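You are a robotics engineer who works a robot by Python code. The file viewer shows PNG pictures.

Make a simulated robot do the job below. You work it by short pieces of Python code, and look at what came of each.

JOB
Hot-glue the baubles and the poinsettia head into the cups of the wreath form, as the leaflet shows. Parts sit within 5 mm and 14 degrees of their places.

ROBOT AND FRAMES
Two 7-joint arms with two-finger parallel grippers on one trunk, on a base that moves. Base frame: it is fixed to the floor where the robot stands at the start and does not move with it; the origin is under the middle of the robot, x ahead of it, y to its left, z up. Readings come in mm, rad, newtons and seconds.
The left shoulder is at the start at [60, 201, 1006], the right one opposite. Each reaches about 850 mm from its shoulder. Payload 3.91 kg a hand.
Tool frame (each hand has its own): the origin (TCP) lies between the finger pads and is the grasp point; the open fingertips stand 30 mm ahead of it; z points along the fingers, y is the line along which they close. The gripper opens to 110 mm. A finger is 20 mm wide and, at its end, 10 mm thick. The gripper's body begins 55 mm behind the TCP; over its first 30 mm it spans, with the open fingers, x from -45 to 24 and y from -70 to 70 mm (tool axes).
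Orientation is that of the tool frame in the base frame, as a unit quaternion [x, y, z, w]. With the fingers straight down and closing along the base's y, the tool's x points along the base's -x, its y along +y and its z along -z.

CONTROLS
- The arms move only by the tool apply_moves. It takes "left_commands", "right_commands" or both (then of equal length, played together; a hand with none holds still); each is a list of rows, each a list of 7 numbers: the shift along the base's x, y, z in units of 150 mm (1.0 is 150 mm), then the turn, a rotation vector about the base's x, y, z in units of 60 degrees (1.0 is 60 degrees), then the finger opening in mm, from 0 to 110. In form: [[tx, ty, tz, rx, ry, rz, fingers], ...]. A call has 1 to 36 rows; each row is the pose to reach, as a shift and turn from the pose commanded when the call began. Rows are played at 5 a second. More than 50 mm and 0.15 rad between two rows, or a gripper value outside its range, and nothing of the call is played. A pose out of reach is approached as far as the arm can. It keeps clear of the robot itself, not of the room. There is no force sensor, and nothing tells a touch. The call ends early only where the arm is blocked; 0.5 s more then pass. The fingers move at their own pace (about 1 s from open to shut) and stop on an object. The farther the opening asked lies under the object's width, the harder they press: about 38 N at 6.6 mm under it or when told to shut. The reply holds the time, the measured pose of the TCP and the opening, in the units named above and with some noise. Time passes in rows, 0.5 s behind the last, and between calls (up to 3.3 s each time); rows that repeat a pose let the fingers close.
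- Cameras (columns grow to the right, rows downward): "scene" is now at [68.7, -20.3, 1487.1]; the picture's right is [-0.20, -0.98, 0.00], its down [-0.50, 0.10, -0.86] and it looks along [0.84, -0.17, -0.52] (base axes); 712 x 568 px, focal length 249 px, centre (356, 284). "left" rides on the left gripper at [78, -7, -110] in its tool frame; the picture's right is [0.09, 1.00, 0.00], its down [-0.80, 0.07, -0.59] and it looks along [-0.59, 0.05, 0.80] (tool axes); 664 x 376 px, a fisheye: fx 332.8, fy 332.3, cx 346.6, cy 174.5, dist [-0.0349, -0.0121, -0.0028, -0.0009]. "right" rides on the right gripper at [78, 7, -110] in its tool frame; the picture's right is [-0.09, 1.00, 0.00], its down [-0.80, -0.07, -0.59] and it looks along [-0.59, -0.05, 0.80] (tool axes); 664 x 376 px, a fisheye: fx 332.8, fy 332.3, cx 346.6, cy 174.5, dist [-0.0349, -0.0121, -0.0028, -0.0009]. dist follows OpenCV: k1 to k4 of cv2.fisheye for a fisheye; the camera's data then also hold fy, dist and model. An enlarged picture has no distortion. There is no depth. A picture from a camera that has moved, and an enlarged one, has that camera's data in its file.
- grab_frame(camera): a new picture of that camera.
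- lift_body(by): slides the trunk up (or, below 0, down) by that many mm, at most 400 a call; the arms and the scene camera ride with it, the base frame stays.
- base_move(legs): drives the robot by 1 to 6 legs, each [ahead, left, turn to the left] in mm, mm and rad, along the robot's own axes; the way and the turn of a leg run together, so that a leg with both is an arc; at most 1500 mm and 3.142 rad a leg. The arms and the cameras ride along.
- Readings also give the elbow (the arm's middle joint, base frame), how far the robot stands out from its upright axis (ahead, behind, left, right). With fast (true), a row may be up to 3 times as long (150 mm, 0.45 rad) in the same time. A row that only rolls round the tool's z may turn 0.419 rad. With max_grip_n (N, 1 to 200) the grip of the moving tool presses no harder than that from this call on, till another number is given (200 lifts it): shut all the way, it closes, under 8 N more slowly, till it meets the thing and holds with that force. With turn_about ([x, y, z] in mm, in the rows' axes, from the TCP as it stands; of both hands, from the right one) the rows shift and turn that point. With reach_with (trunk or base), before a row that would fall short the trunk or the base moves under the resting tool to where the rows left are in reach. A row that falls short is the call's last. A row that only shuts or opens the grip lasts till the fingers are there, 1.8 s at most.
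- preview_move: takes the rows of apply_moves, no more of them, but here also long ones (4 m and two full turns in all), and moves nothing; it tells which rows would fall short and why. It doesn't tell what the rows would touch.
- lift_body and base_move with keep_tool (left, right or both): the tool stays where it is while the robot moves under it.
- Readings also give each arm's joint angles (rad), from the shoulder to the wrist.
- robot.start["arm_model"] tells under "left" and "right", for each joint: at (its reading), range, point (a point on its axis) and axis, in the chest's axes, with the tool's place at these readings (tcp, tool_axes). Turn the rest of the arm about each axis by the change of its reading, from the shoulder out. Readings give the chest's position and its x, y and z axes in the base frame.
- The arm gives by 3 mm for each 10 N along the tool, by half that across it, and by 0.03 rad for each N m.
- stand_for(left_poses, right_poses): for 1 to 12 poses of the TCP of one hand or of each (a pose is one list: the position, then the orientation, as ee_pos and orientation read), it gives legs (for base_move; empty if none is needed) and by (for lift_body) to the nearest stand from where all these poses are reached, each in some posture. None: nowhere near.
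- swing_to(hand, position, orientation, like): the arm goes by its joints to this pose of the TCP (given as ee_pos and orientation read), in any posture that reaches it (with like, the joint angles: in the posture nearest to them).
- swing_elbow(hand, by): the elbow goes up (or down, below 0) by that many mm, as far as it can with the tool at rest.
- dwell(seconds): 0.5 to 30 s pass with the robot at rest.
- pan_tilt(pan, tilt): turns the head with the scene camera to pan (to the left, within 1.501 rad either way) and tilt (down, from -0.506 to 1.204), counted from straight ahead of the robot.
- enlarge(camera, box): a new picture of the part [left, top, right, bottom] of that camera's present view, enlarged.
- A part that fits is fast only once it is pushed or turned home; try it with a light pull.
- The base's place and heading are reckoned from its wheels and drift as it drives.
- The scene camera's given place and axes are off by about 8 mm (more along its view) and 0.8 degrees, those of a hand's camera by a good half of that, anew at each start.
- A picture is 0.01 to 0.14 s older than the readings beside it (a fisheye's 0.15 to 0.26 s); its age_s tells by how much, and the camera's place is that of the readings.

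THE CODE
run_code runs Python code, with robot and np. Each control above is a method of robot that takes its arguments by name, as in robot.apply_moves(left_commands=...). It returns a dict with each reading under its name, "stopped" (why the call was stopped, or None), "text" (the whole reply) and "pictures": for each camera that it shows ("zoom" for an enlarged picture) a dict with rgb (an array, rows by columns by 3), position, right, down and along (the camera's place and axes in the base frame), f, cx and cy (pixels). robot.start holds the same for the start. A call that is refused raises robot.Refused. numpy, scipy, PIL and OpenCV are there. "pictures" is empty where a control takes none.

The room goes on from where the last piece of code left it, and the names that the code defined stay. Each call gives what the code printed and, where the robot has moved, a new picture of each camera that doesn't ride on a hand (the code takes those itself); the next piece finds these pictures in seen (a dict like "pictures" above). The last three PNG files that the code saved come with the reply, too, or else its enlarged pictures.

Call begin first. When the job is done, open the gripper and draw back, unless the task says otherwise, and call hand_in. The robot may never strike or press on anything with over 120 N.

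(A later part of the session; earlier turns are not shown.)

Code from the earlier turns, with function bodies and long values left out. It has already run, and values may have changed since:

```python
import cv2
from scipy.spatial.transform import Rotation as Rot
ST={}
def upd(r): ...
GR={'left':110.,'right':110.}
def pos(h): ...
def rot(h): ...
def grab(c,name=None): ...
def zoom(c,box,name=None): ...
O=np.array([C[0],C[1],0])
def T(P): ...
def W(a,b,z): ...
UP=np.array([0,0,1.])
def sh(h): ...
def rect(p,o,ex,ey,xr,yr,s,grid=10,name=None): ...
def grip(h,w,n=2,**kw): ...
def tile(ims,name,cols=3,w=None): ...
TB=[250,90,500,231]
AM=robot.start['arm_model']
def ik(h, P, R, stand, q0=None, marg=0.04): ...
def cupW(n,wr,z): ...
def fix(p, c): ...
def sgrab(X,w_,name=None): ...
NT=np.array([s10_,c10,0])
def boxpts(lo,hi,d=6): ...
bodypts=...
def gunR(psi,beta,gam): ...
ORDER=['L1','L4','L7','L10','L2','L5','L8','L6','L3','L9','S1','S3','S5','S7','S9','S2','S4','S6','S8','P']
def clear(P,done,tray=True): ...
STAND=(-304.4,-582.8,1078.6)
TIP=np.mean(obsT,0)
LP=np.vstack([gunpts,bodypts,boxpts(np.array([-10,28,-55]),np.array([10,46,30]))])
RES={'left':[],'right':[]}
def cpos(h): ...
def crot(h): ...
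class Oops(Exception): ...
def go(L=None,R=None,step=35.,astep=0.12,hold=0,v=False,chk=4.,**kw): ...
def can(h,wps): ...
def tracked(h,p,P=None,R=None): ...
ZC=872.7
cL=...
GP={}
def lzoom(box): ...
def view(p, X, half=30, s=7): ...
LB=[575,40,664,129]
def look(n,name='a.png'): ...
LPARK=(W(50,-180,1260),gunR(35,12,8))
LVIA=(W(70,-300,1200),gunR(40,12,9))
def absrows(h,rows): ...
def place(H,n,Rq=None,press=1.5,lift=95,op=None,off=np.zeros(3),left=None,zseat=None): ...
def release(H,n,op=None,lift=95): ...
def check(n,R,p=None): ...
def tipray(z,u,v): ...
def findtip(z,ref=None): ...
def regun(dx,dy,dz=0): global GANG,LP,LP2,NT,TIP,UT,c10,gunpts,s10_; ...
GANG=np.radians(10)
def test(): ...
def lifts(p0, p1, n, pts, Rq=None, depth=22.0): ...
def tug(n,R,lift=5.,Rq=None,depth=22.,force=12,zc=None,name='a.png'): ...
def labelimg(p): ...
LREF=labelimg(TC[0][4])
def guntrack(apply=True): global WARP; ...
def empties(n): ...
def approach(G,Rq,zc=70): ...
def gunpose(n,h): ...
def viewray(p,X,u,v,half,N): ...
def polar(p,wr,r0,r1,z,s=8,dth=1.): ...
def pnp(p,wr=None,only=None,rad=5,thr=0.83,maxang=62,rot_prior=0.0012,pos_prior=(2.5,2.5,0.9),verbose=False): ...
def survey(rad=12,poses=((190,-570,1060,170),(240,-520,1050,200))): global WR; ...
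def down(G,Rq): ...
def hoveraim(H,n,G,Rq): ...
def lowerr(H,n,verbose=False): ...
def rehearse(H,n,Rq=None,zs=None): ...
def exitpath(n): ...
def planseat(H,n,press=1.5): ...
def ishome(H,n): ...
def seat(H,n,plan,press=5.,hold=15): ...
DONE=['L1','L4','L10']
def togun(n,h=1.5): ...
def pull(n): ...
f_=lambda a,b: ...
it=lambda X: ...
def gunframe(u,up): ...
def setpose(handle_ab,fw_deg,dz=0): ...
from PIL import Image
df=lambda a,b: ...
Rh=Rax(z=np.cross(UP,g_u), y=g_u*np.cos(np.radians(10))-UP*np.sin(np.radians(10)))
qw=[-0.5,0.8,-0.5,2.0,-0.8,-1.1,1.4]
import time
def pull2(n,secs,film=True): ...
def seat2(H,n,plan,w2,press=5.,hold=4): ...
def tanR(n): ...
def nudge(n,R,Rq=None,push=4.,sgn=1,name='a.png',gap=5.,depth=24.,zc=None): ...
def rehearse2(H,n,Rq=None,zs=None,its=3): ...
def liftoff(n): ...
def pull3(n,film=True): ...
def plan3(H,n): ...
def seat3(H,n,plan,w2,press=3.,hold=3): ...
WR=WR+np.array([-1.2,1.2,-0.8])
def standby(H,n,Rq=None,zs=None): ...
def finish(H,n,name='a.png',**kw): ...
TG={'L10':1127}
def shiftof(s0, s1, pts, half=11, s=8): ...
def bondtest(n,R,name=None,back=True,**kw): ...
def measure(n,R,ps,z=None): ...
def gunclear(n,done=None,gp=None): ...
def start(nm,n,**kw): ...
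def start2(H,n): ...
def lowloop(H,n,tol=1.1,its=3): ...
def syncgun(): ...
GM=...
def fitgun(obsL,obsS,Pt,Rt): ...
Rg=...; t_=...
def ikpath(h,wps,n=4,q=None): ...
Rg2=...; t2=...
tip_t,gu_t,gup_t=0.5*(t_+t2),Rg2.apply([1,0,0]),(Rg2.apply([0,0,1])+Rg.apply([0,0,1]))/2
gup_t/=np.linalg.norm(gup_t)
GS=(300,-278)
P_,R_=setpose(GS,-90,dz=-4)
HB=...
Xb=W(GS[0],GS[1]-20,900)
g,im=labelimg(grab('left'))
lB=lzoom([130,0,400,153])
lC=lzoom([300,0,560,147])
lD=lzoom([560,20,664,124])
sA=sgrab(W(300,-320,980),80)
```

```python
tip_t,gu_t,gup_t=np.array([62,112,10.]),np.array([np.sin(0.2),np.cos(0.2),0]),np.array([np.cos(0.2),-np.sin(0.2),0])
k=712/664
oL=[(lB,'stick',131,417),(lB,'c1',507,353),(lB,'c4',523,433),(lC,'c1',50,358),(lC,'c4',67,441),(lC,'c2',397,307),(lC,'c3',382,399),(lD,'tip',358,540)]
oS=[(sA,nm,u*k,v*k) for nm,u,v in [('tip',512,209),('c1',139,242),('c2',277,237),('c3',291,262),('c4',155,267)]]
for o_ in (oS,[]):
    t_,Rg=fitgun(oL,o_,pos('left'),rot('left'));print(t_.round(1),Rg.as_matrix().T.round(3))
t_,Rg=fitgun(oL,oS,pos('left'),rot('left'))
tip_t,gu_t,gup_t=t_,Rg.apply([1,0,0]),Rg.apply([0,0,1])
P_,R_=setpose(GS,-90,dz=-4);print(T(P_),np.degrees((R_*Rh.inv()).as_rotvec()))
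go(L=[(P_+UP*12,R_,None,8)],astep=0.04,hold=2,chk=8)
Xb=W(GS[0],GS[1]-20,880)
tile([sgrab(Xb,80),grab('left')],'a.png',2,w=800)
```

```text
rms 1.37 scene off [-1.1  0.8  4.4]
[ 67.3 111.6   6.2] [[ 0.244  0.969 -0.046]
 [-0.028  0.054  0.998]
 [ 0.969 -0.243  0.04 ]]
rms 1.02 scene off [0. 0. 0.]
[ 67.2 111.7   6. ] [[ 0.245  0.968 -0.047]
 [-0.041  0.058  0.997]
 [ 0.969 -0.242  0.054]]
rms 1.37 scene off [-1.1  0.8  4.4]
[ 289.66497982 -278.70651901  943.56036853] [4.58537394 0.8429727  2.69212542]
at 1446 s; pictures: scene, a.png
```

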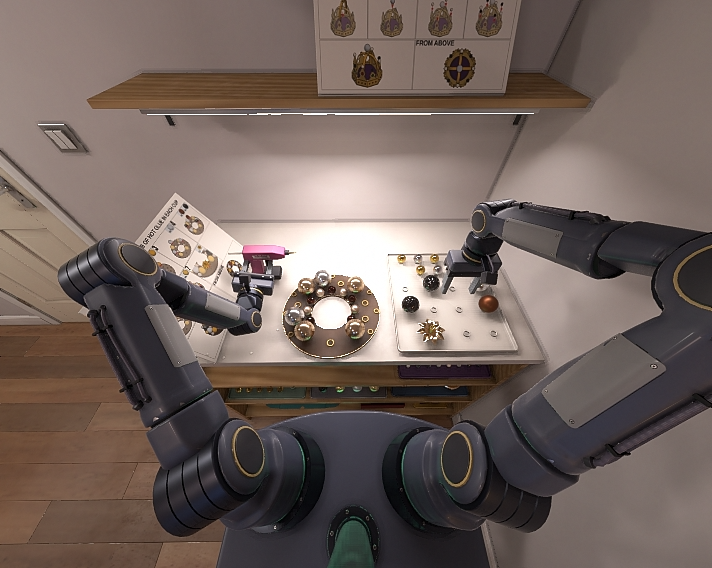

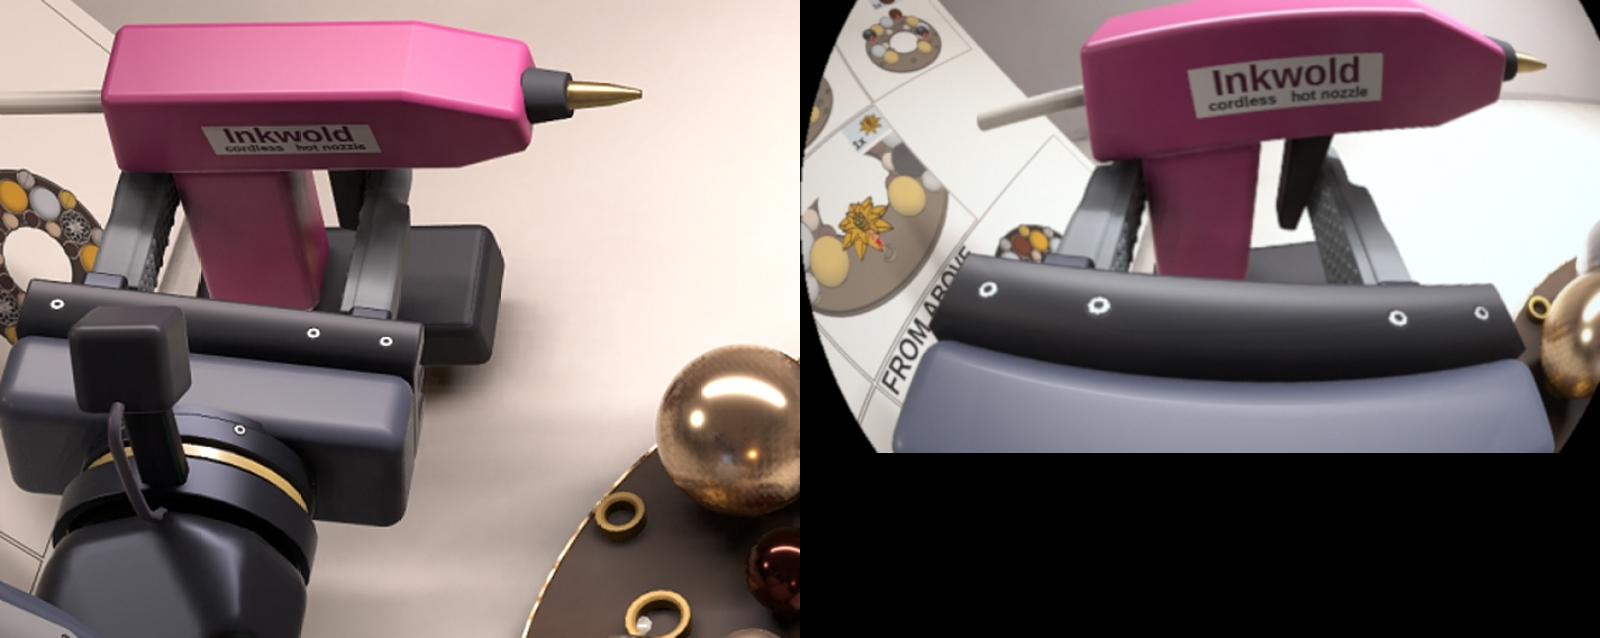

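```python
go(L=[(P_+UP*4,R_,None,3)],hold=2);print(RES['left'][-1].round(3))
ims=[sgrab(W(GS[0],GS[1]-45,880),40)]
for i in range(5):
    go(L=[(cpos('left')-UP*2,R_,None,2)],hold=2,chk=8);print(T(cpos('left')).round(1),RES['left'][-1].round(3));ims.append(sgrab(W(GS[0],GS[1]-45,880),40))
    if RES['left'][-1][2]>2.0: break
tile([ims[-1]]+[df(ims[i],ims[i+1]) for i in range(len(ims)-1)],'a.png',3,w=500)
```

```text
[-0.479 -1.615 -0.76   0.003 -0.003 -0.001]
[ 289.7 -278.7  945.6] [-0.379 -0.415 -0.46   0.002 -0.003 -0.003]
[ 289.7 -278.7  943.6] [-0.979  0.485  2.94   0.001 -0.006 -0.002]
at 1449 s; pictures: scene, a.png
```

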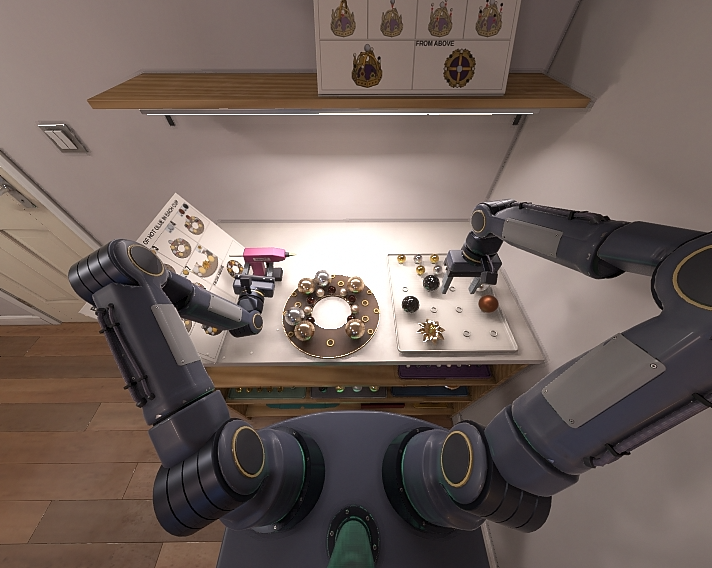

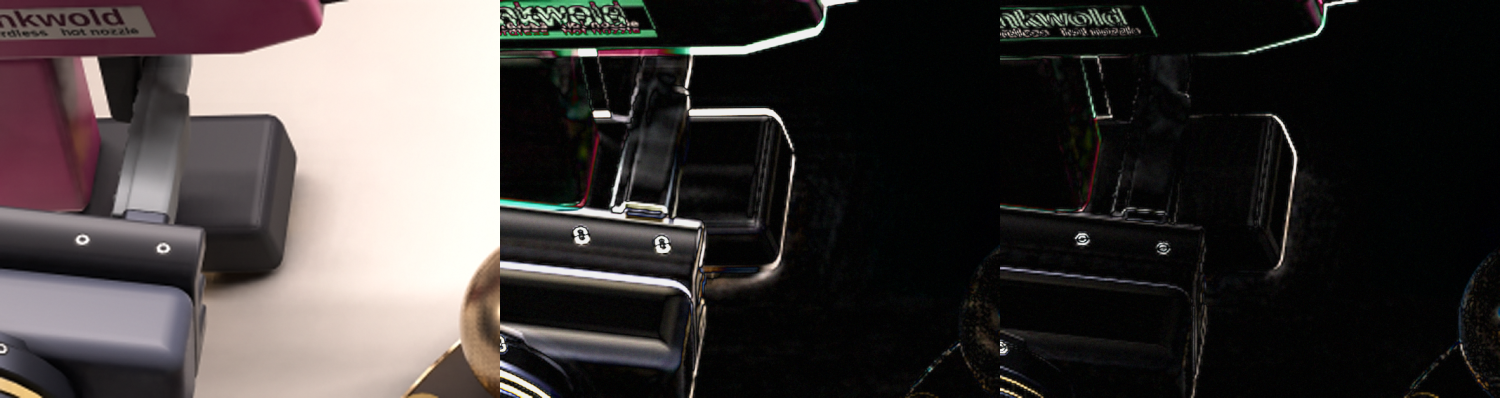

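```python
go(L=[(cpos('left')+UP*1.2,R_,None,2)],hold=1,chk=8)
print(grip('left',62,2,max_grip_n=200),grip('left',76,2))
go(L=[(W(GS[0]-6.2-1,GS[1]-1,942.5),Rh,None,2)],astep=0.03,hold=3)
WARP=np.array([[1,0,0],[0,1,0]],np.float32)
try: r_=guntrack()
except Exception as e: print('lost')
g,im=labelimg(grab('left'))
lB=lzoom([130,0,400,153]);lC=lzoom([300,0,560,147]);lD=lzoom([560,20,664,124]);sA=sgrab(W(300,-320,960),80)
tile([lB,lC,lD,cv2.resize(LREF[1],None,fx=1.8,fy=1.8),cv2.resize(im,None,fx=1.8,fy=1.8),cv2.resize(sA['rgb'],(664,530))],'a.png',3)
```

```text
61.9 75.9
lost
at 1453 s; pictures: scene, a.png
```

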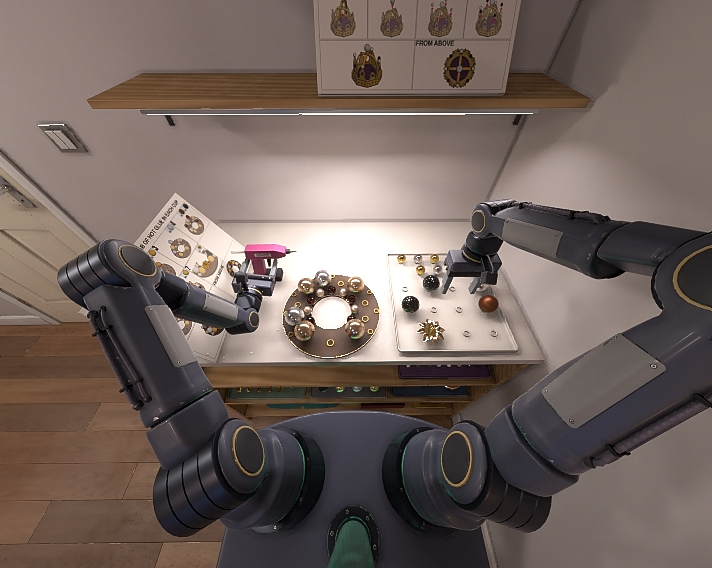

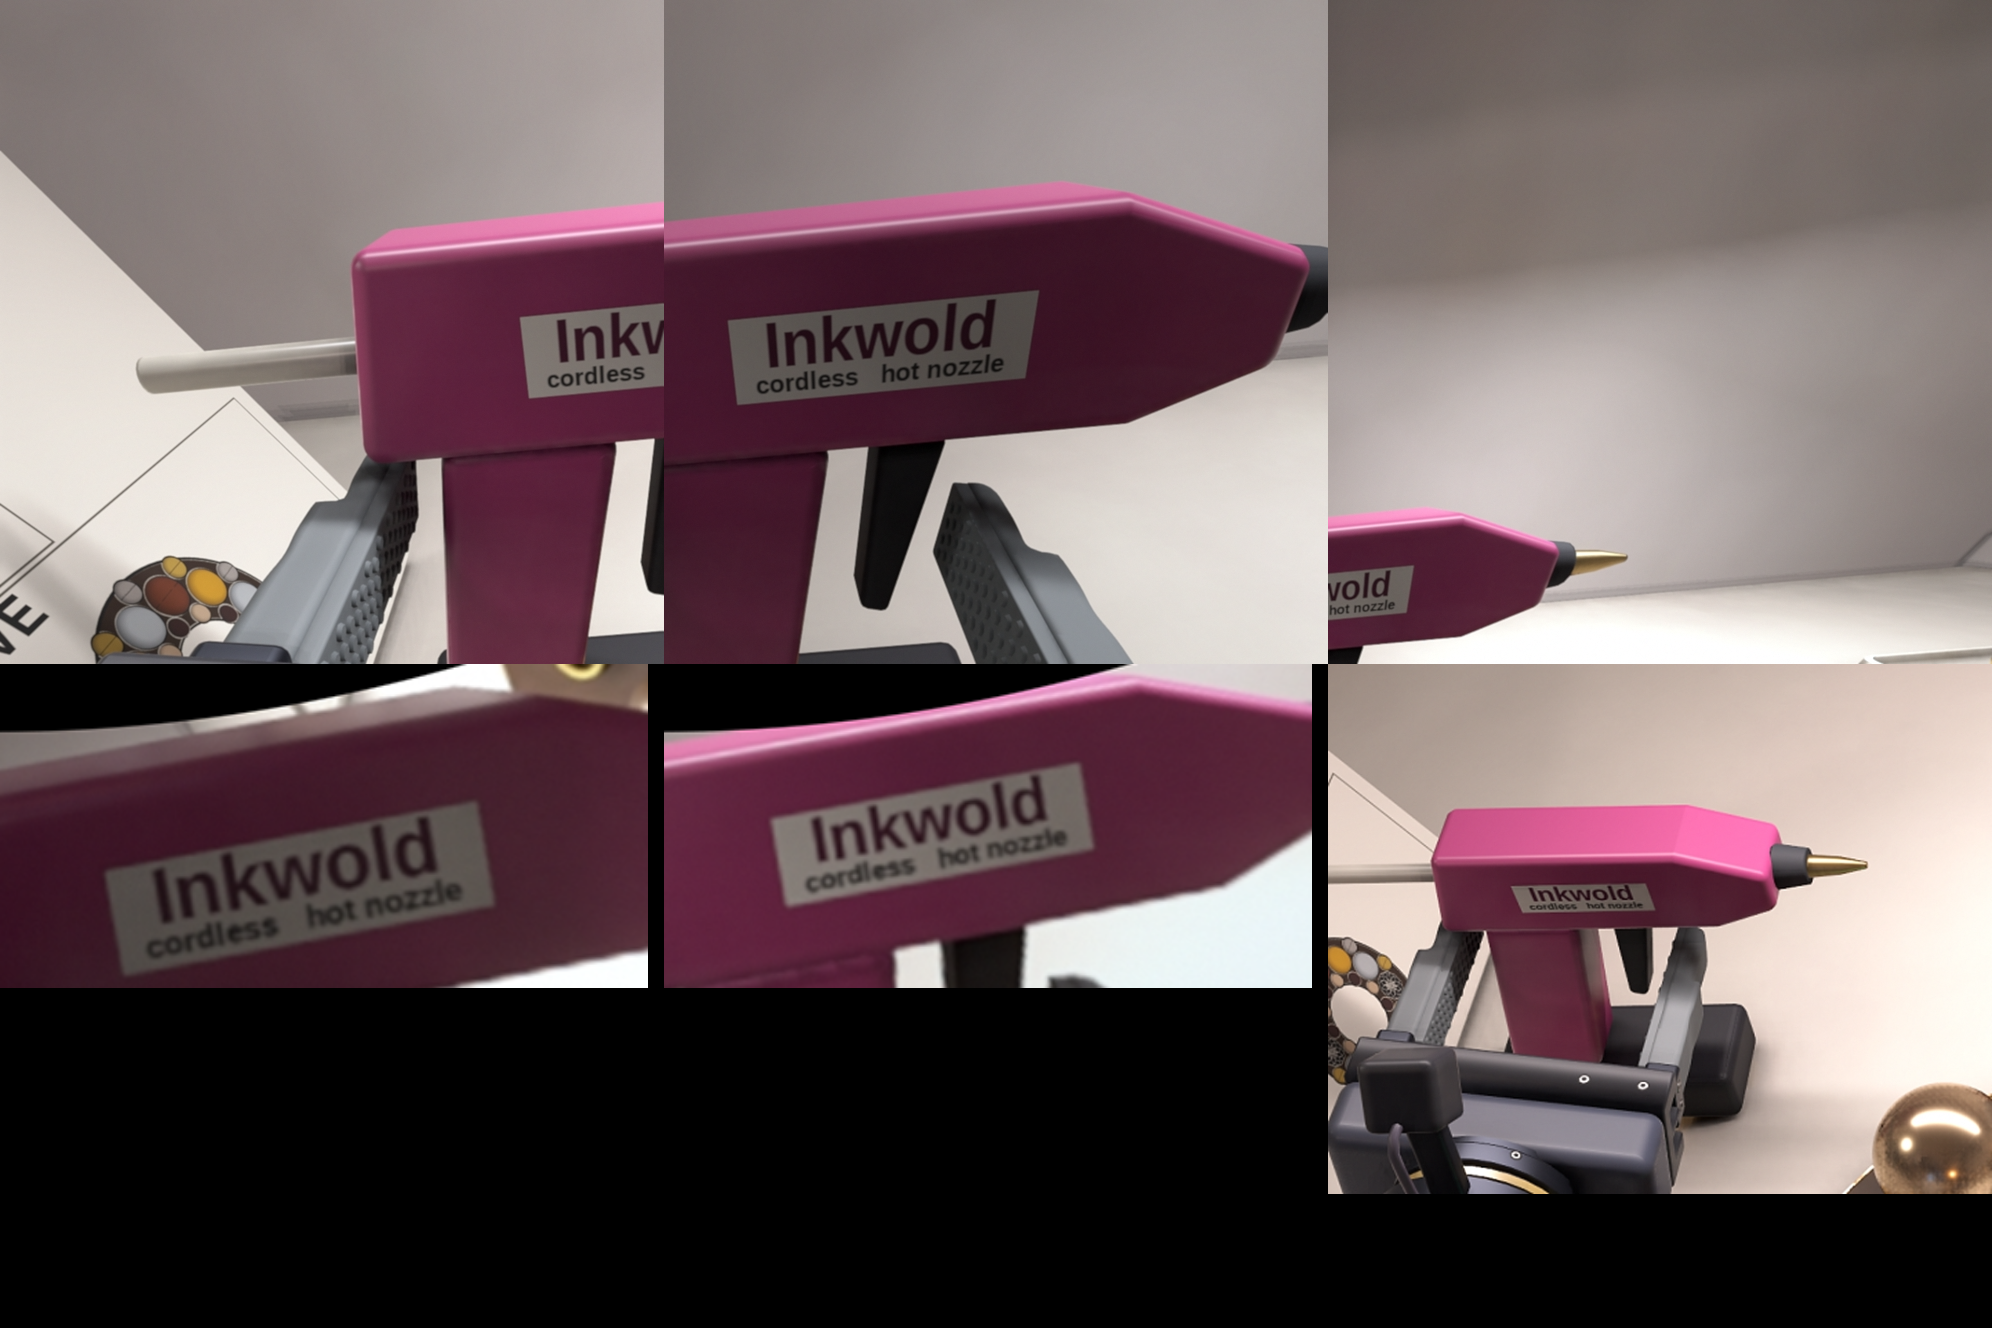

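```python
oL=[(lB,'stick',146,375),(lB,'c1',520,317),(lB,'c4',529,398),(lC,'c1',64,320),(lC,'c4',73,404),(lC,'c2',375,290),(lC,'c3',361,378),(lD,'tip',299,557)]
oS=[(sA,nm,u*k,v*k) for nm,u,v in [('tip',539,200),('c1',183,222),('c2',318,219),('c3',328,246),('c4',193,248)]]
for o_ in ([],oS):
    t_,Rg=fitgun(oL,o_,pos('left'),rot('left'));print(t_.round(1),Rg.as_matrix().T.round(3))
    Pw=cpos('left')+crot('left').apply(t_);Rw=crot('left')*Rg;print(' world tip',T(Pw).round(1),'axes',np.array([T(O+Rw.apply(v_)) for v_ in np.eye(3)]).round(3))
tile([sgrab(W(310,-300,920),110)],'a.png',1)
```

```text
rms 0.9 scene off [0. 0. 0.]
[ 60.3 114.2  21.9] [[ 0.185  0.983 -0.015]
 [-0.184  0.049  0.982]
 [ 0.965 -0.179  0.19 ]]
 world tip [ 314.7 -402.   982. ] axes [[-0.015 -1.     0.011]
 [ 0.982 -0.017 -0.19 ]
 [ 0.19   0.008  0.982]]
rms 1.26 scene off [-0.4  0.3  3.5]
[ 60.4 114.2  22.3] [[ 0.185  0.983 -0.012]
 [-0.172  0.045  0.984]
 [ 0.968 -0.18   0.177]]
 world tip [ 315.1 -402.   982.1] axes [[-0.012 -1.     0.011]
 [ 0.984 -0.014 -0.177]
 [ 0.177  0.009  0.984]]
at 1453 s; pictures: a.png
```

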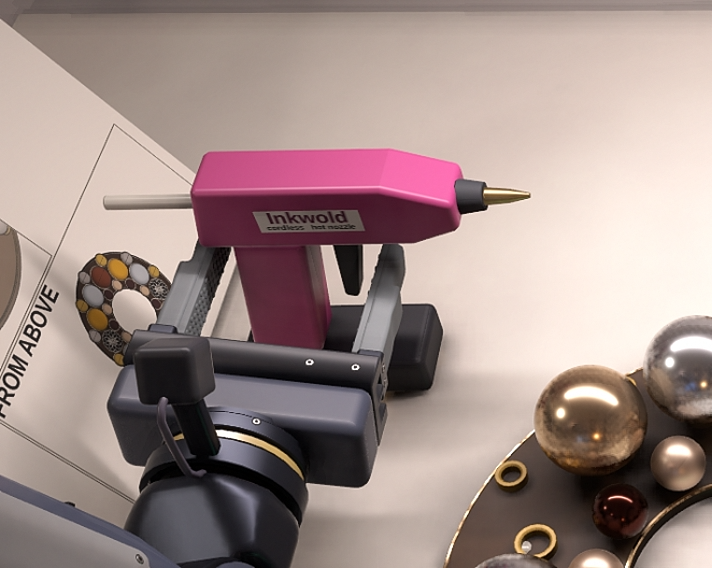

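```python
for k_ in GM:
    if k_[0] in 'cf': GM[k_][2]=7.35 if GM[k_][2]>0 else -7.35
t_,Rg=fitgun(oL,oS,pos('left'),rot('left'));print(t_.round(1),Rg.as_matrix().T.round(3))
go(L=[(cpos('left')+Rh.apply([1.5,0,t_[2]-6.2]),Rh,None,5)],hold=3)
WARP=np.array([[1,0,0],[0,1,0]],np.float32)
for i in range(2):
    new,ang,cc,im=guntrack();e=new-np.array([57.9,114.4,6.2])
    if np.abs(e).max()<0.7: break
    go(L=[(cpos('left')+Rh.apply(e),Rh,None,3)],hold=4)
new,ang,cc,im=guntrack()
tile([cv2.resize(LREF[1],None,fx=2,fy=2),cv2.resize(im,None,fx=2,fy=2),grab('left')],'a.png',3)
```

```text
rms 1.16 scene off [-0.5  0.4  3.3]
[ 60.3 114.2  21.9] [[ 0.185  0.983 -0.013]
 [-0.008  0.015  1.   ]
 [ 0.983 -0.185  0.011]]
  gun tip [ 61.8 112.5   6.2] turn 0.5 cc 0.837 was [ 62.7 111.9   6.2]
  gun tip [ 57.6 114.7   6.2] turn 0.3 cc 0.872 was [ 62.7 111.9   6.2]
  gun tip [ 57.6 114.7   6.2] turn 0.3 cc 0.872 was [ 62.7 111.9   6.2]
at 1456 s; pictures: scene
```

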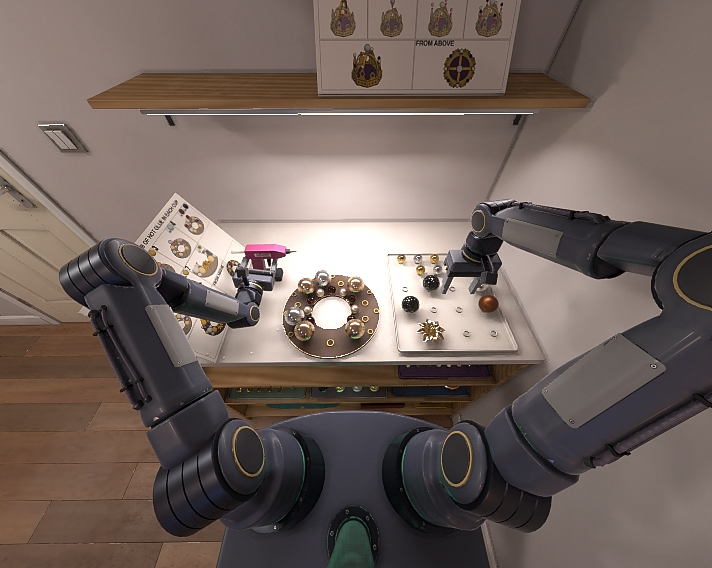

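```python
def labelquad(p=None):
    p=zoom('left',[290,0,530,136]) if p is None else p
    q=fix(tracked('left',p,np.zeros(3),Rot.identity()),cL)
    im=rect(q,np.array([0,0,-9.5]),np.array([0,1.,0]),np.array([1.,0,0]),(-35,70),(10,75),8,grid=0)
    f=cv2.GaussianBlur(im.astype(np.float32),(0,0),1.2);gr=f[...,1]/(f[...,0]+8)
    m=((gr>0.62)&(f[...,1]>28)).astype(np.uint8)
    m=cv2.morphologyEx(m,cv2.MORPH_CLOSE,np.ones((5,5),np.uint8))
    cs,_=cv2.findContours(m,cv2.RETR_EXTERNAL,cv2.CHAIN_APPROX_NONE);best=None
    for c in cs:
        (cx,cy),(w_,h_),a=cv2.minAreaRect(c)
        L_,S_=max(w_,h_)/8,min(w_,h_)/8
        if 38<L_<66 and 3<L_/S_<4.6 and cv2.contourArea(cv2.convexHull(c))>0.85*w_*h_: best=c
    if best is None: return None,im
    hull=cv2.convexHull(best)[:,0].astype(float);bx=cv2.boxPoints(cv2.minAreaRect(best));P=best[:,0].astype(float)
    o=np.argsort(bx[:,0]);l=bx[o[:2]][np.argsort(bx[o[:2],1])];r=bx[o[2:]][np.argsort(bx[o[2:],1])];bx=np.array([l[0],r[0],r[1],l[1]])
    lines=[]
    for i in range(4):
        a,b=bx[i],bx[(i+1)%4];d=(b-a)/np.linalg.norm(b-a);t=(P-a)@d/np.linalg.norm(b-a);dist=np.abs((P-a)@np.array([-d[1],d[0]]))
        S=P[(t>0.12)&(t<0.88)&(dist<9)];vx,vy,x0,y0=cv2.fitLine(S.astype(np.float32),cv2.DIST_L1,0,0.01,0.01).ravel();lines.append((np.array([x0,y0]),np.array([vx,vy])))
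    C=[]
    for i in range(4):
        (a,d),(b,e)=lines[i-1],lines[i];t=np.linalg.solve(np.c_[d,-e],b-a);C.append(a+d*t[0])
    C=np.array(C);im=im.copy();cv2.polylines(im,[C.round().astype(np.int32)],True,(0,255,0),1)
    return (np.c_[75-C[:,1]/8,C[:,0]/8-35,np.full(4,-9.5)],q['position']),im
def labelpose():
    r,im=labelquad()
    if r is None: return None,im
    X,o=r;Ln=0.5*(np.linalg.norm(X[1]-X[0])+np.linalg.norm(X[2]-X[3]));Y=o+(X-o)*52.6/Ln
    c=Y.mean(0);u=(Y[1]-Y[0]+Y[2]-Y[3]);u/=np.linalg.norm(u)
    hh=np.linalg.norm(Y[0]-Y[3]),np.linalg.norm(Y[1]-Y[2])
    tip=c+u*99.7+[0,0,15.7]
    return dict(tip=tip,ang=np.degrees(np.arctan2(u[0],u[1])),h=np.round(hh,2),Ln=Ln),im
r_,im=labelpose();print(r_)
Image.fromarray(im).save('d.png')
```

```text
{'tip': array([ 54.09853805, 115.83210713,  10.10123773]), 'ang': np.float64(10.72258689419103), 'h': array([14.95, 14.62]), 'Ln': np.float64(50.54201147457081)}
at 1456 s; pictures: d.png
```

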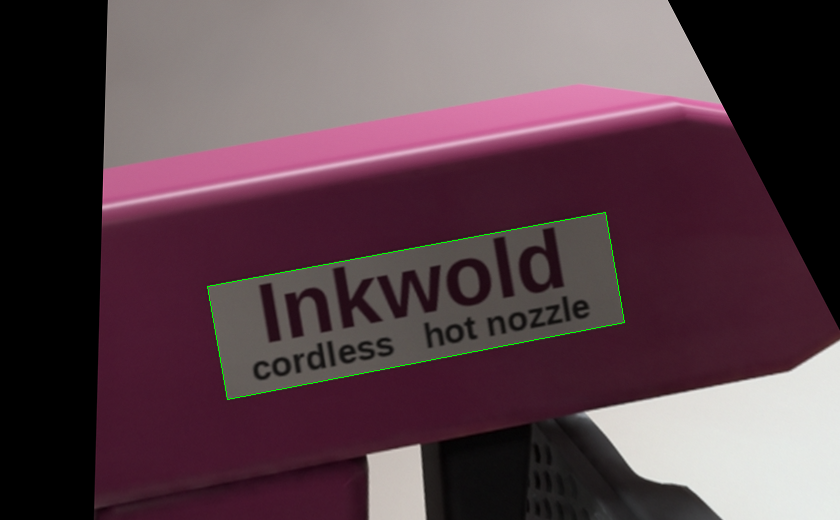

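```python
go(L=[(cpos('left')+Rh.apply([-1.3,0.3,4.0]),Rh,None,3)],hold=4)
for i in range(2):
    new,ang,cc,im=guntrack();print(labelpose()[0]);e=new-np.array([57.6,114.4,6.2])
    if np.abs(e).max()<0.8: break
    go(L=[(cpos('left')+Rh.apply(e),Rh,None,3)],hold=4)
for w_ in (66,62,58.5): print(w_,grip('left',w_,2))
print(grip('left',55,3,max_grip_n=10));r_=guntrack()
go(L=[(cpos('left')+UP*8,Rh,None,4),(cpos('left')+UP*45,Rh,None,15)],hold=2);sh('left');r_=guntrack();print(labelpose()[0])
tile([grab('left'),sgrab(W(310,-330,970),80)],'d.png',2,w=720)
```

```text
gun tip [ 57.2 115.6   6.2] turn 0.0 cc 0.963 was [ 62.7 111.9   6.2]
{'tip': array([ 55.59882101, 115.84487295,   6.32611282]), 'ang': np.float64(10.717944798816456), 'h': array([14.97, 14.64]), 'Ln': np.float64(52.53085485351114)}
  gun tip [ 57.8 113.5   6.2] turn -0.0 cc 0.954 was [ 62.7 111.9   6.2]
{'tip': array([ 56.19287026, 113.70209503,   6.2527892 ]), 'ang': np.float64(10.69995688137064), 'h': array([14.94, 14.62]), 'Ln': np.float64(52.5710345966863)}
66 65.9
62 61.6
58.5 59.1
58.2
  gun tip [ 58.  114.5   6.2] turn 0.1 cc 0.963 was [ 62.7 111.9   6.2]
left t 1464.4 T [ 312.6 -277.5  993.1] grip 58.2 elbowT [ -23. -208. 1270.] j [0.41, 0.789, 0.077, 1.918, -0.394, -1.147, 2.73]
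  gun tip [ 58.  114.5   6.2] turn 0.1 cc 0.963 was [ 62.7 111.9   6.2]
{'tip': array([ 56.50381146, 114.66992069,   6.28322315]), 'ang': np.float64(10.879609866614446), 'h': array([14.95, 14.64]), 'Ln': np.float64(52.554349995327115)}
at 1464 s; pictures: scene, d.png
```

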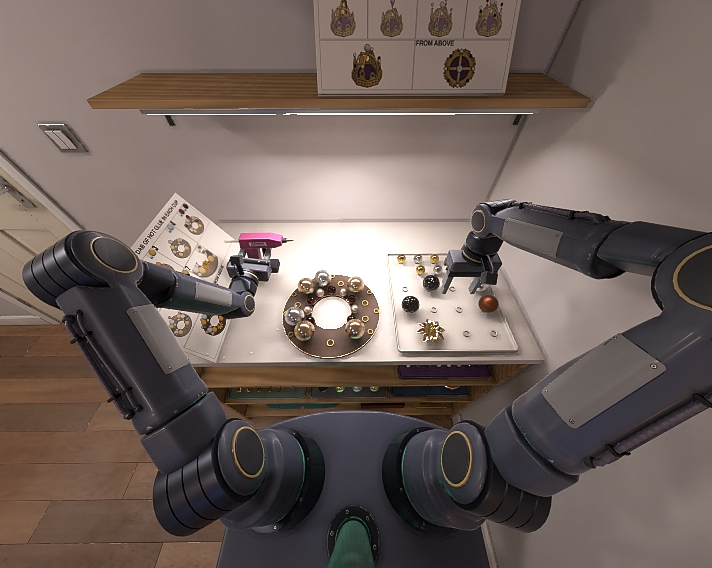

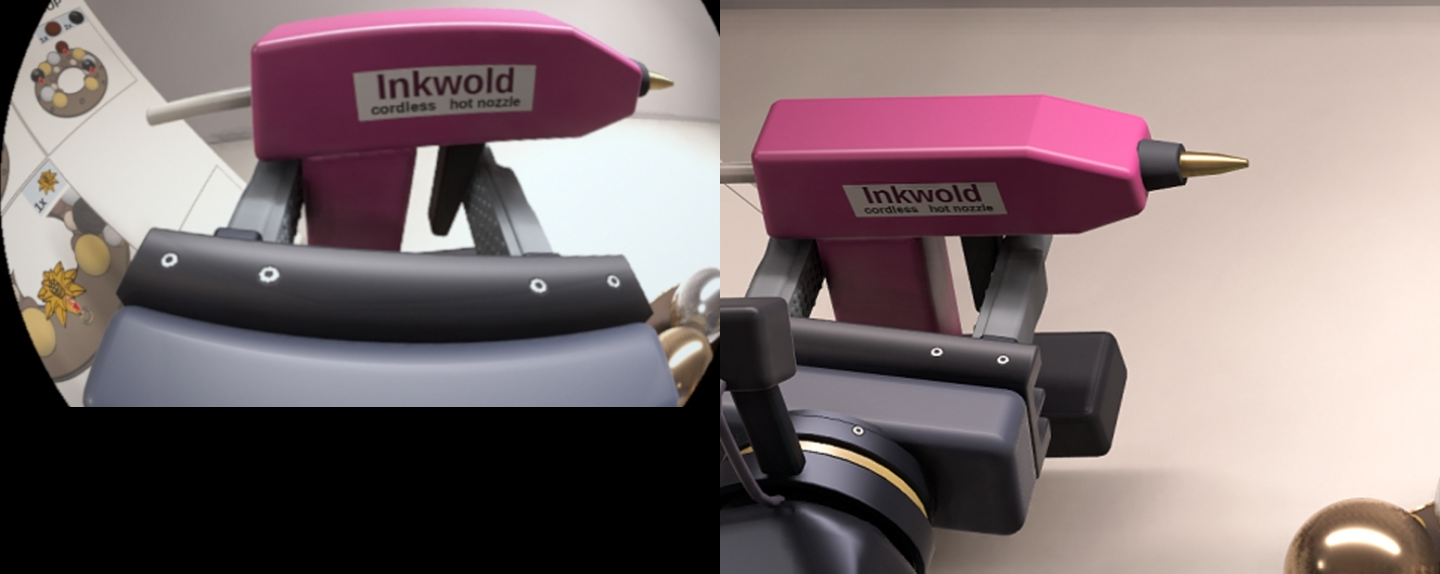

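```python
def syncgun():
    r,im=labelpose()
    if r is None: Image.fromarray(im).save('d.png');raise Oops('label lost')
    new=r['tip']+[1.5,-0.2,0];print('  gun tip',new.round(1),'ang',round(r['ang'],1),'h',r['h'],'grip',ST['left_grip_width'])
    if np.linalg.norm(new-TIP)>9: raise Oops('gun moved a lot')
    regun(*(new-TIP)); return new
syncgun();print(np.degrees(GANG))
go(L=[(W(230,-300,1100),Rh),(W(180,-320,1180),Rh)],step=25);go(L=[LVIA],step=20,astep=0.07,hold=1,chk=8);go(L=[LPARK],step=25,hold=1);sh('left');syncgun()
def gclear(n,gp,done):
    R=gunR(*gp);P0=cupW(n,WR,ZC+1)-R.apply(TIP);out=-R.apply(NT);Q=R.apply(LP)
    cs=[clear(P0+d+Q,done) for d in (0*UP,UP*14,out*30+UP*10)]
    return min(c[0] for c in cs),min(c[1] for c in cs),P0,R
def gsearch(n,done,psis=(25,35,45,55,65),betas=(0,4,8,12,16),gams=(-8,-2,4,10,16),top=4,need=8):
    res=[]
    for be in betas:
        for ps_ in psis:
            for ga in gams:
                c,de,P0,R=gclear(n,(ps_,be,ga),done)
                if c>=need and de>20: res.append((abs(be),-min(c,14),ps_,be,ga,c,de,P0,R))
    res.sort(key=lambda r:(r[0],r[1],abs(r[2]-45)));out=[];rg=np.array(AM['left']['range'])
    for r in res[:40]:
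        e,q,el,wr=ik('left',r[7],r[8],STAND,qw)
        mg=np.minimum(q-rg[:,0],rg[:,1]-q).min()
        if e<0.5 and mg>0.15 and abs(q[5])>0.35: out.append((r[2:5],round(r[5],1),round(r[6]),round(mg,2),q[5]))
        if len(out)>=top: break
    return out
t0=time.time()
for i,n in enumerate(ORDER):
    if n in DONE: continue
    print(n,GP[n],[tuple(np.array(x).tolist() if not isinstance(x,tuple) else x for x in o) for o in gsearch(n,ORDER[:i])])
print(time.time()-t0)
```

```text
gun tip [ 58.  114.5   6.3] ang 10.9 h [14.94 14.65] grip 58.2
9.637802790937632
left t 1475.7 T [  49.7 -181.8 1260.8] grip 57.5 elbowT [-290. -303. 1404.] j [0.654, -0.178, -0.321, 1.775, -2.03, -1.484, 2.522]
  gun tip [ 59.3 114.    5.1] ang 11.9 h [14.62 14.27] grip 57.5
L8 (45, 12, 10) [((45, 0, -2), 15.0, 197, 0.6, -1.34), ((45, 0, 4), 16.4, 206, 0.58, -1.36), ((35, 0, -2), 14.3, 219, 0.52, -1.39), ((35, 0, 4), 18.8, 230, 0.51, -1.39)]
L6 (45, 18, 4) [((25, 0, 10), 11.2, 200, 0.65, -1.3), ((35, 0, 10), 11.0, 170, 0.71, -1.29), ((25, 0, 4), 9.9, 188, 0.66, -1.29), ((45, 0, 10), 8.3, 145, 0.7, -1.31)]
L3 (45, 12, 16) [((35, 0, -8), 18.9, 20, 0.47, -1.54), ((35, 0, -2), 16.0, 32, 0.46, -1.55), ((25, 0, -8), 18.6, 47, 0.47, -1.54), ((25, 0, -2), 16.5, 59, 0.45, -1.55)]
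L9 (45, 12, 10) [((45, 0, 4), 16.1, 206, 0.38, -1.49), ((55, 0, 4), 15.9, 188, 0.47, -1.44), ((55, 0, 10), 14.9, 196, 0.44, -1.46), ((55, 0, 16), 14.3, 203, 0.41, -1.49)]
S1 (35, -4, -2) []
S3 (35, 12, -2) []
S5 (35, 18, -2) [((45, 4, -8), 9.0, 102, 0.82, -1.19), ((55, 4, -8), 8.4, 88, 0.71, -1.3), ((65, 4, -8), 8.1, 80, 0.59, -1.42), ((45, 4, -2), 8.1, 113, 0.82, -1.19)]
S7 (45, 18, 10) [((25, 4, 10), 9.0, 295, 0.65, -1.17), ((25, 4, 16), 9.0, 306, 0.65, -1.17), ((25, 4, 4), 8.5, 284, 0.65, -1.18), ((25, 8, 16), 11.2, 318, 0.68, -1.04)]
S9 (45, 12, 16) [((35, 0, 16), 10.3, 262, 0.21, -1.68), ((25, 0, 16), 9.8, 293, 0.23, -1.68), ((45, 0, 16), 9.0, 236, 0.23, -1.63), ((45, 4, 16), 10.7, 249, 0.24, -1.49)]
S2 (35, 12, 10) []
S4 (35, 12, -2) [((25, 4, -8), 8.4, 86, 0.79, -1.2), ((45, 4, -8), 8.2, 40, 0.68, -1.33), ((35, 4, -8), 8.1, 60, 0.77, -1.24), ((25, 8, -8), 10.6, 97, 0.81, -1.1)]
S6 (45, 18, -2) [((65, 12, -8), 12.1, 173, 0.67, -1.14), ((55, 12, -8), 9.5, 180, 0.8, -1.04), ((65, 12, -2), 8.9, 181, 0.8, -1.13), ((55, 12, -2), 8.7, 189, 0.92, -1.04)]
S8 (45, 12, 10) [((55, 4, 10), 9.1, 241, 0.58, -1.26), ((55, 4, 16), 8.9, 248, 0.55, -1.28), ((55, 4, 4), 8.6, 233, 0.61, -1.24), ((55, 8, 10), 11.3, 255, 0.6, -1.15)]
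P (45, 12, 10) [((55, 0, 16), 20.6, 115, 0.15, -1.69), ((65, 0, 16), 14.7, 100, 0.26, -1.63), ((55, 0, 10), 13.9, 108, 0.19, -1.67), ((65, 0, 10), 8.5, 94, 0.3, -1.63)]
25.81912136077881
at 1476 s; pictures: scene, 1798_zoom.png, 1802_zoom.png
```

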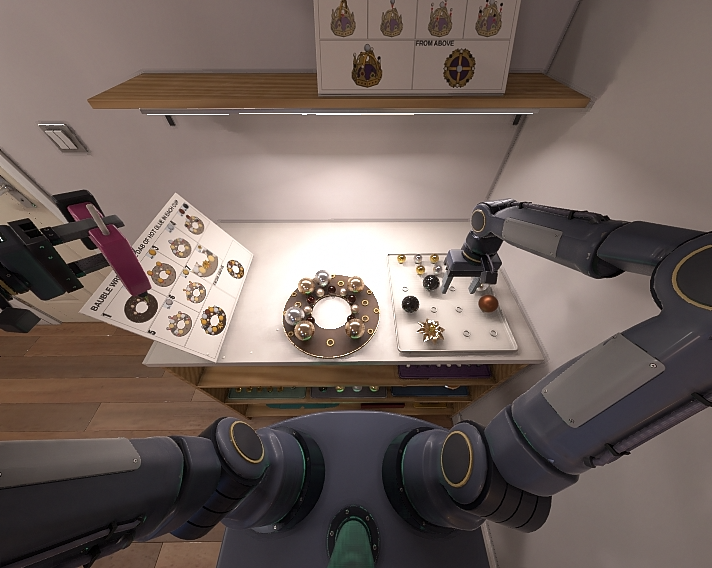

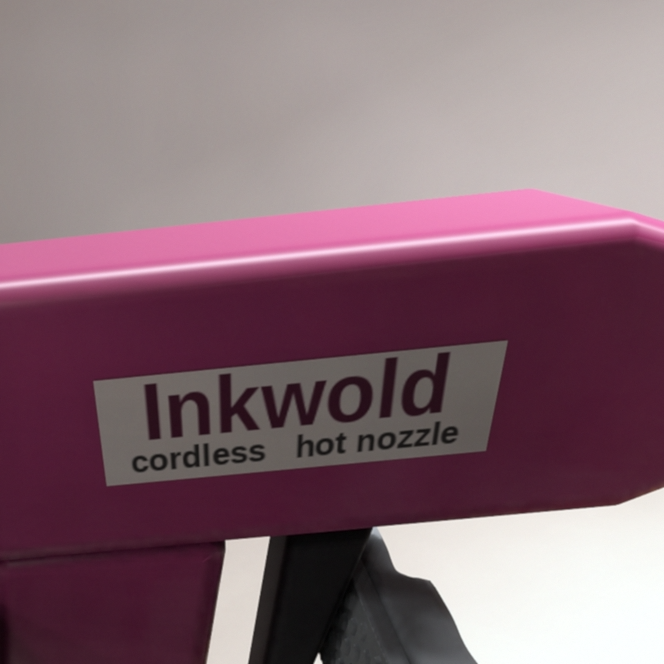

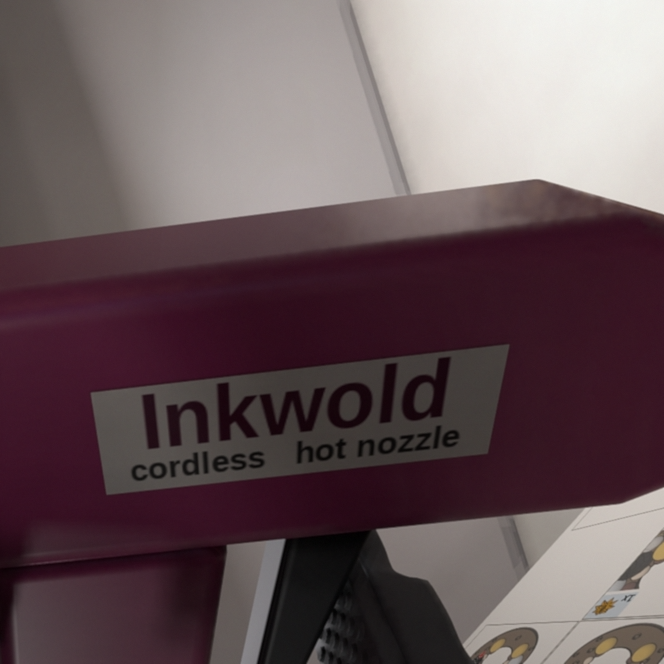

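```python
Rv=gunR(45,0,10)
LVIA=(LVIA[0],Rv);LPARK=(LPARK[0],Rv)
print(can('left',[LPARK,LVIA]));go(L=[LPARK],astep=0.04,hold=1);sh('left')
GP.update({'L8':(45,0,4),'L6':(35,0,10),'L3':(28,0,-2),'L9':(55,0,4)})
def pull4(n):
    X=cupW(n,WR,ZC);ims=[];t0=ST['time_s']
    w1=grip('left',40,1,max_grip_n=200)
    if w1>54.8: w1=grip('left',40,1)
    ims.append(view(lzoom(LB),X,14,15))
    for it in range(3):
        c=round(w1+3.2+0.4*it,1);sn=round(w1-3.3,1)
        upd(robot.apply_moves(left_commands=[[0,0,0,0,0,0,c],[0,0,0,0,0,0,sn]],max_grip_n=9));GR['left']=sn
        w2=ST['left_grip_width'];print('  pull: t0',t0,'squeezed',w1,'asked',c,'then',sn,'now',w2,'t',ST['time_s'])
        if w2>W1[0]+2.3 if W1 else w2>w1+2.3: break
        w1=w2
    else: raise Oops('trigger still pulled')
    if w2>60: raise Oops('grip loose')
    ims.append(view(lzoom(LB),X,14,15))
    return ims,w2
W1=[]
def seat4(H,n,plan,press=3.,hold=3):
    go(L=plan[0],R=plan[1],step=48,astep=0.14,hold=1,chk=12)
    Rq=H['Rq']
    for tr in range(3):
        lowloop(H,n);G=H['Gs']
        go(R=[(G-UP*1.5,Rq,None,3.4)],chk=12)
        if ishome(H,n): break
        go(R=[(G+UP*8.5,Rq,None,5)],chk=9,hold=2)
    else: raise Oops('blocked')
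    go(R=[(G-UP*press,Rq,None,2.)],chk=14);print('  press lag',RES['right'][-1][2].round(1),'left grip',ST['left_grip_width'])
    upd(robot.dwell(seconds=hold))
def finish(H,n,name='a.png',**kw):
    plan=plan3(H,n)
    ims,w2=pull4(n)
    seat4(H,n,plan,**kw)
    im=release(H,n);TG[n]=ST['time_s']
    tile(ims+[cv2.resize(im,(420,420))],name,3);syncgun()
ps=survey()
H=start('s1','L8')
```

```text
True
left t 1477.4 T [  50.  -182.  1260.1] grip 57.5 elbowT [-252. -268. 1397.] j [0.654, -0.021, -0.396, 1.744, -1.861, -1.759, 2.33]
wreath [ 169.19 -510.89    2.18] n 31 rms 0.31
  shift [-0.07  0.41  0.16]
s1 hover [ 260.7 -994.2  897.6] moved [ 0.6 -1.3] R 27.7 score 0.7
  at grasp [ 2.36 -1.26 21.04] [ 1.27 -1.39 23.  ] 0.72
  at grasp [-0.08  0.69 21.22] [-1.09  0.61 23.  ] 0.73
  at grasp [-0.15 -0.36 21.71] [-0.89 -0.43 23.  ] 0.72
  closed 54.4 [ 0.58  0.01 21.27] lifted [ 0.54  0.01 21.25] 0.77
  dry approach [  0.1   1.3 881.2] 2 side 180
  gun tip [ 59.3 113.9   5.1] ang 11.9 h [14.64 14.33] grip 57.5
  gun clearance (np.float64(15.6), np.float64(206.3))
at 1507 s; pictures: scene, b.png
```

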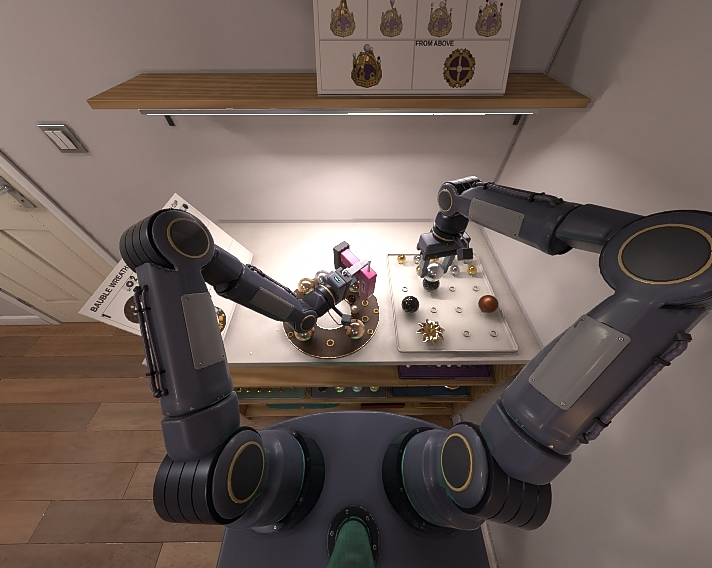

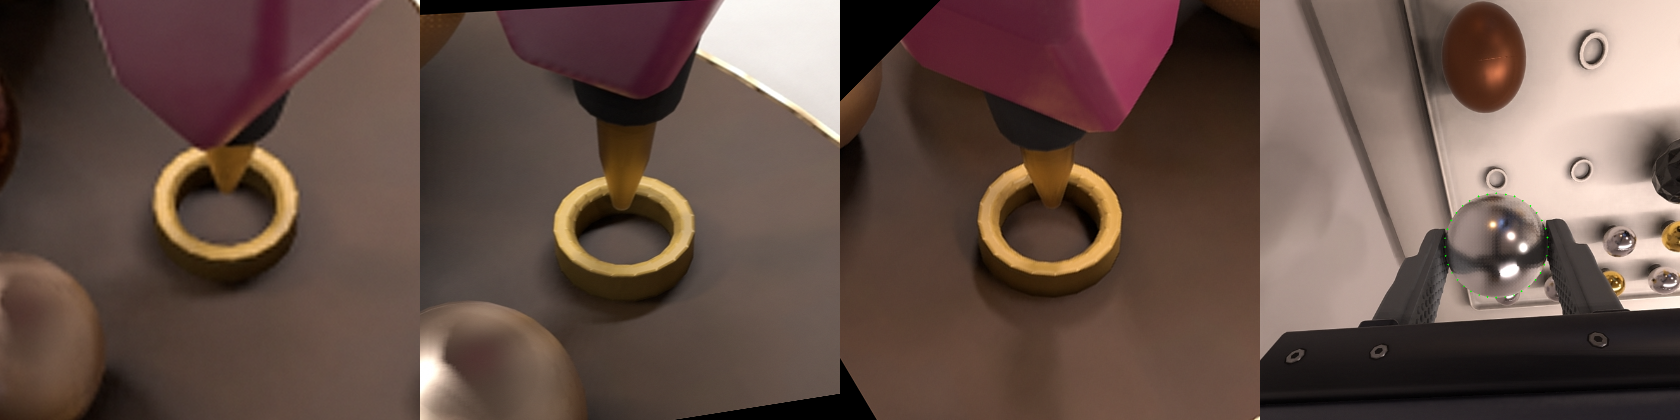

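```python
finish(H,'L8')
```

```text
pull: t0 1507.3 squeezed 53.9 asked 57.1 then 50.6 now 55.4 t 1509.8
  pull: t0 1507.3 squeezed 55.4 asked 59.0 then 52.1 now 56.6 t 1512.0
  pull: t0 1507.3 squeezed 56.6 asked 60.6 then 53.3 now 55.7 t 1513.5
Traceback (most recent call last):
  File "code182", line 1, in <module>
    finish(H,'L8')
    ~~~~~~^^^^^^^^
  File "code181", line 34, in finish
    ims,w2=pull4(n)
           ~~~~~^^^
  File "code181", line 16, in pull4
    else: raise Oops('trigger still pulled')
          ^^^^^^^^^^^^^^^^^^^^^^^^^^^^^^^^^^
Oops: trigger still pulled
at 1514 s; pictures: scene, 1841_zoom.png
```

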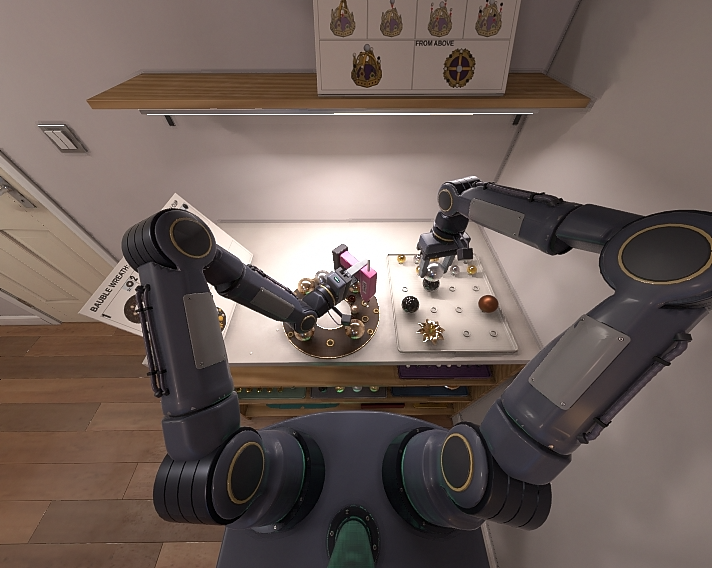

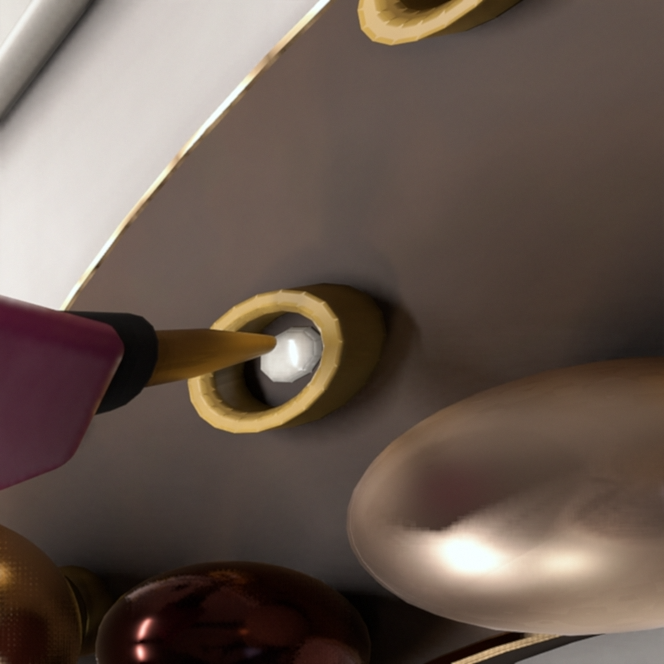

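```python
def pull4(n):
    X=cupW(n,WR,ZC);ims=[];t0=ST['time_s']
    for it in range(3):
        w1=grip('left',40,1,max_grip_n=200)
        if w1>54.8: w1=grip('left',40,1)
        if it==0: ims.append(view(lzoom(LB),X,14,15))
        c=round(w1+3.2,1); w2=grip('left',c,1)
        for i in range(3):
            if w2>=c-0.3: break
            upd(robot.dwell(seconds=0.5));w2=ST['left_grip_width']
        if not(c-0.3<=w2<61): raise Oops('trigger/grip state')
        w3=grip('left',round(w2-3.4,1),1,max_grip_n=10)
        print('  pull: t0',t0,'squeezed',w1,'asked',c,'got',w2,'snug',w3,'t',ST['time_s'])
        if w3>=w1+2.3: break
    else: raise Oops('trigger still pulled')
    if w3>60: raise Oops('grip loose')
    ims.append(view(lzoom(LB),X,14,15))
    return ims,w3
r,im=labelpose();sft=r['tip']+[1.5,-0.2,0]-TIP;print('tip shift',sft.round(1))
if np.hypot(sft[0],sft[2])<3.5: finish(H,'L8')
else: ims,ps=look('L8')
```

```text
tip shift [ 8.1 -3.5  0.6]
at 1514 s; pictures: a.png
```

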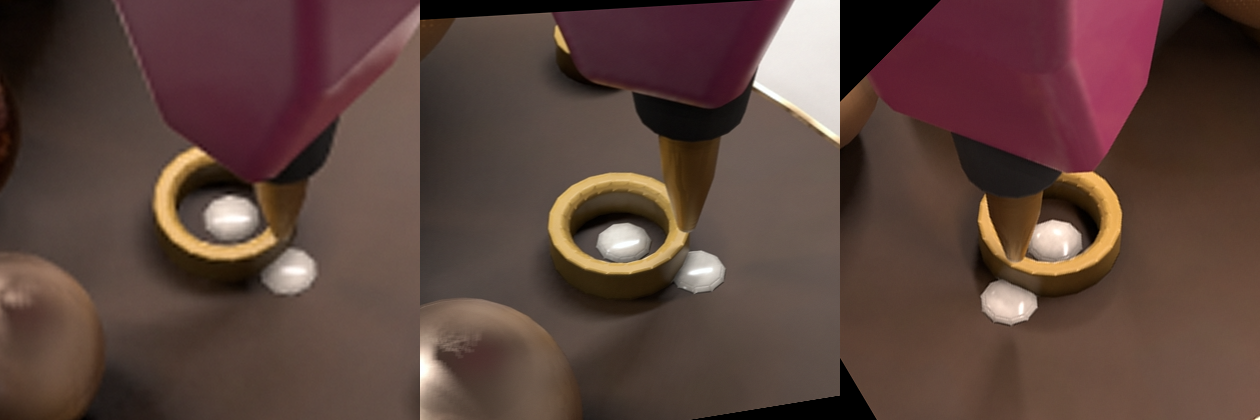

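```python
t_a=zoom('left',TB)
w2=grip('left',58.9,1,max_grip_n=200);print(w2)
w3=grip('left',round(w2-3.4,1),2,max_grip_n=10);print(w3)
t_b=zoom('left',TB);r,im=labelpose();print(r)
ims,ps=look('L8',None)
tile(ims+[cv2.resize(t_a['rgb'],(420,420)),cv2.resize(t_b['rgb'],(420,420))],'a.png',3)
```

```text
59.2
56.4
{'tip': array([ 66.90507553, 109.95711625,   5.70914817]), 'ang': np.float64(15.096270226162048), 'h': array([14.81, 14.7 ]), 'Ln': np.float64(52.87086622473163)}
at 1515 s; pictures: scene, a.png
```

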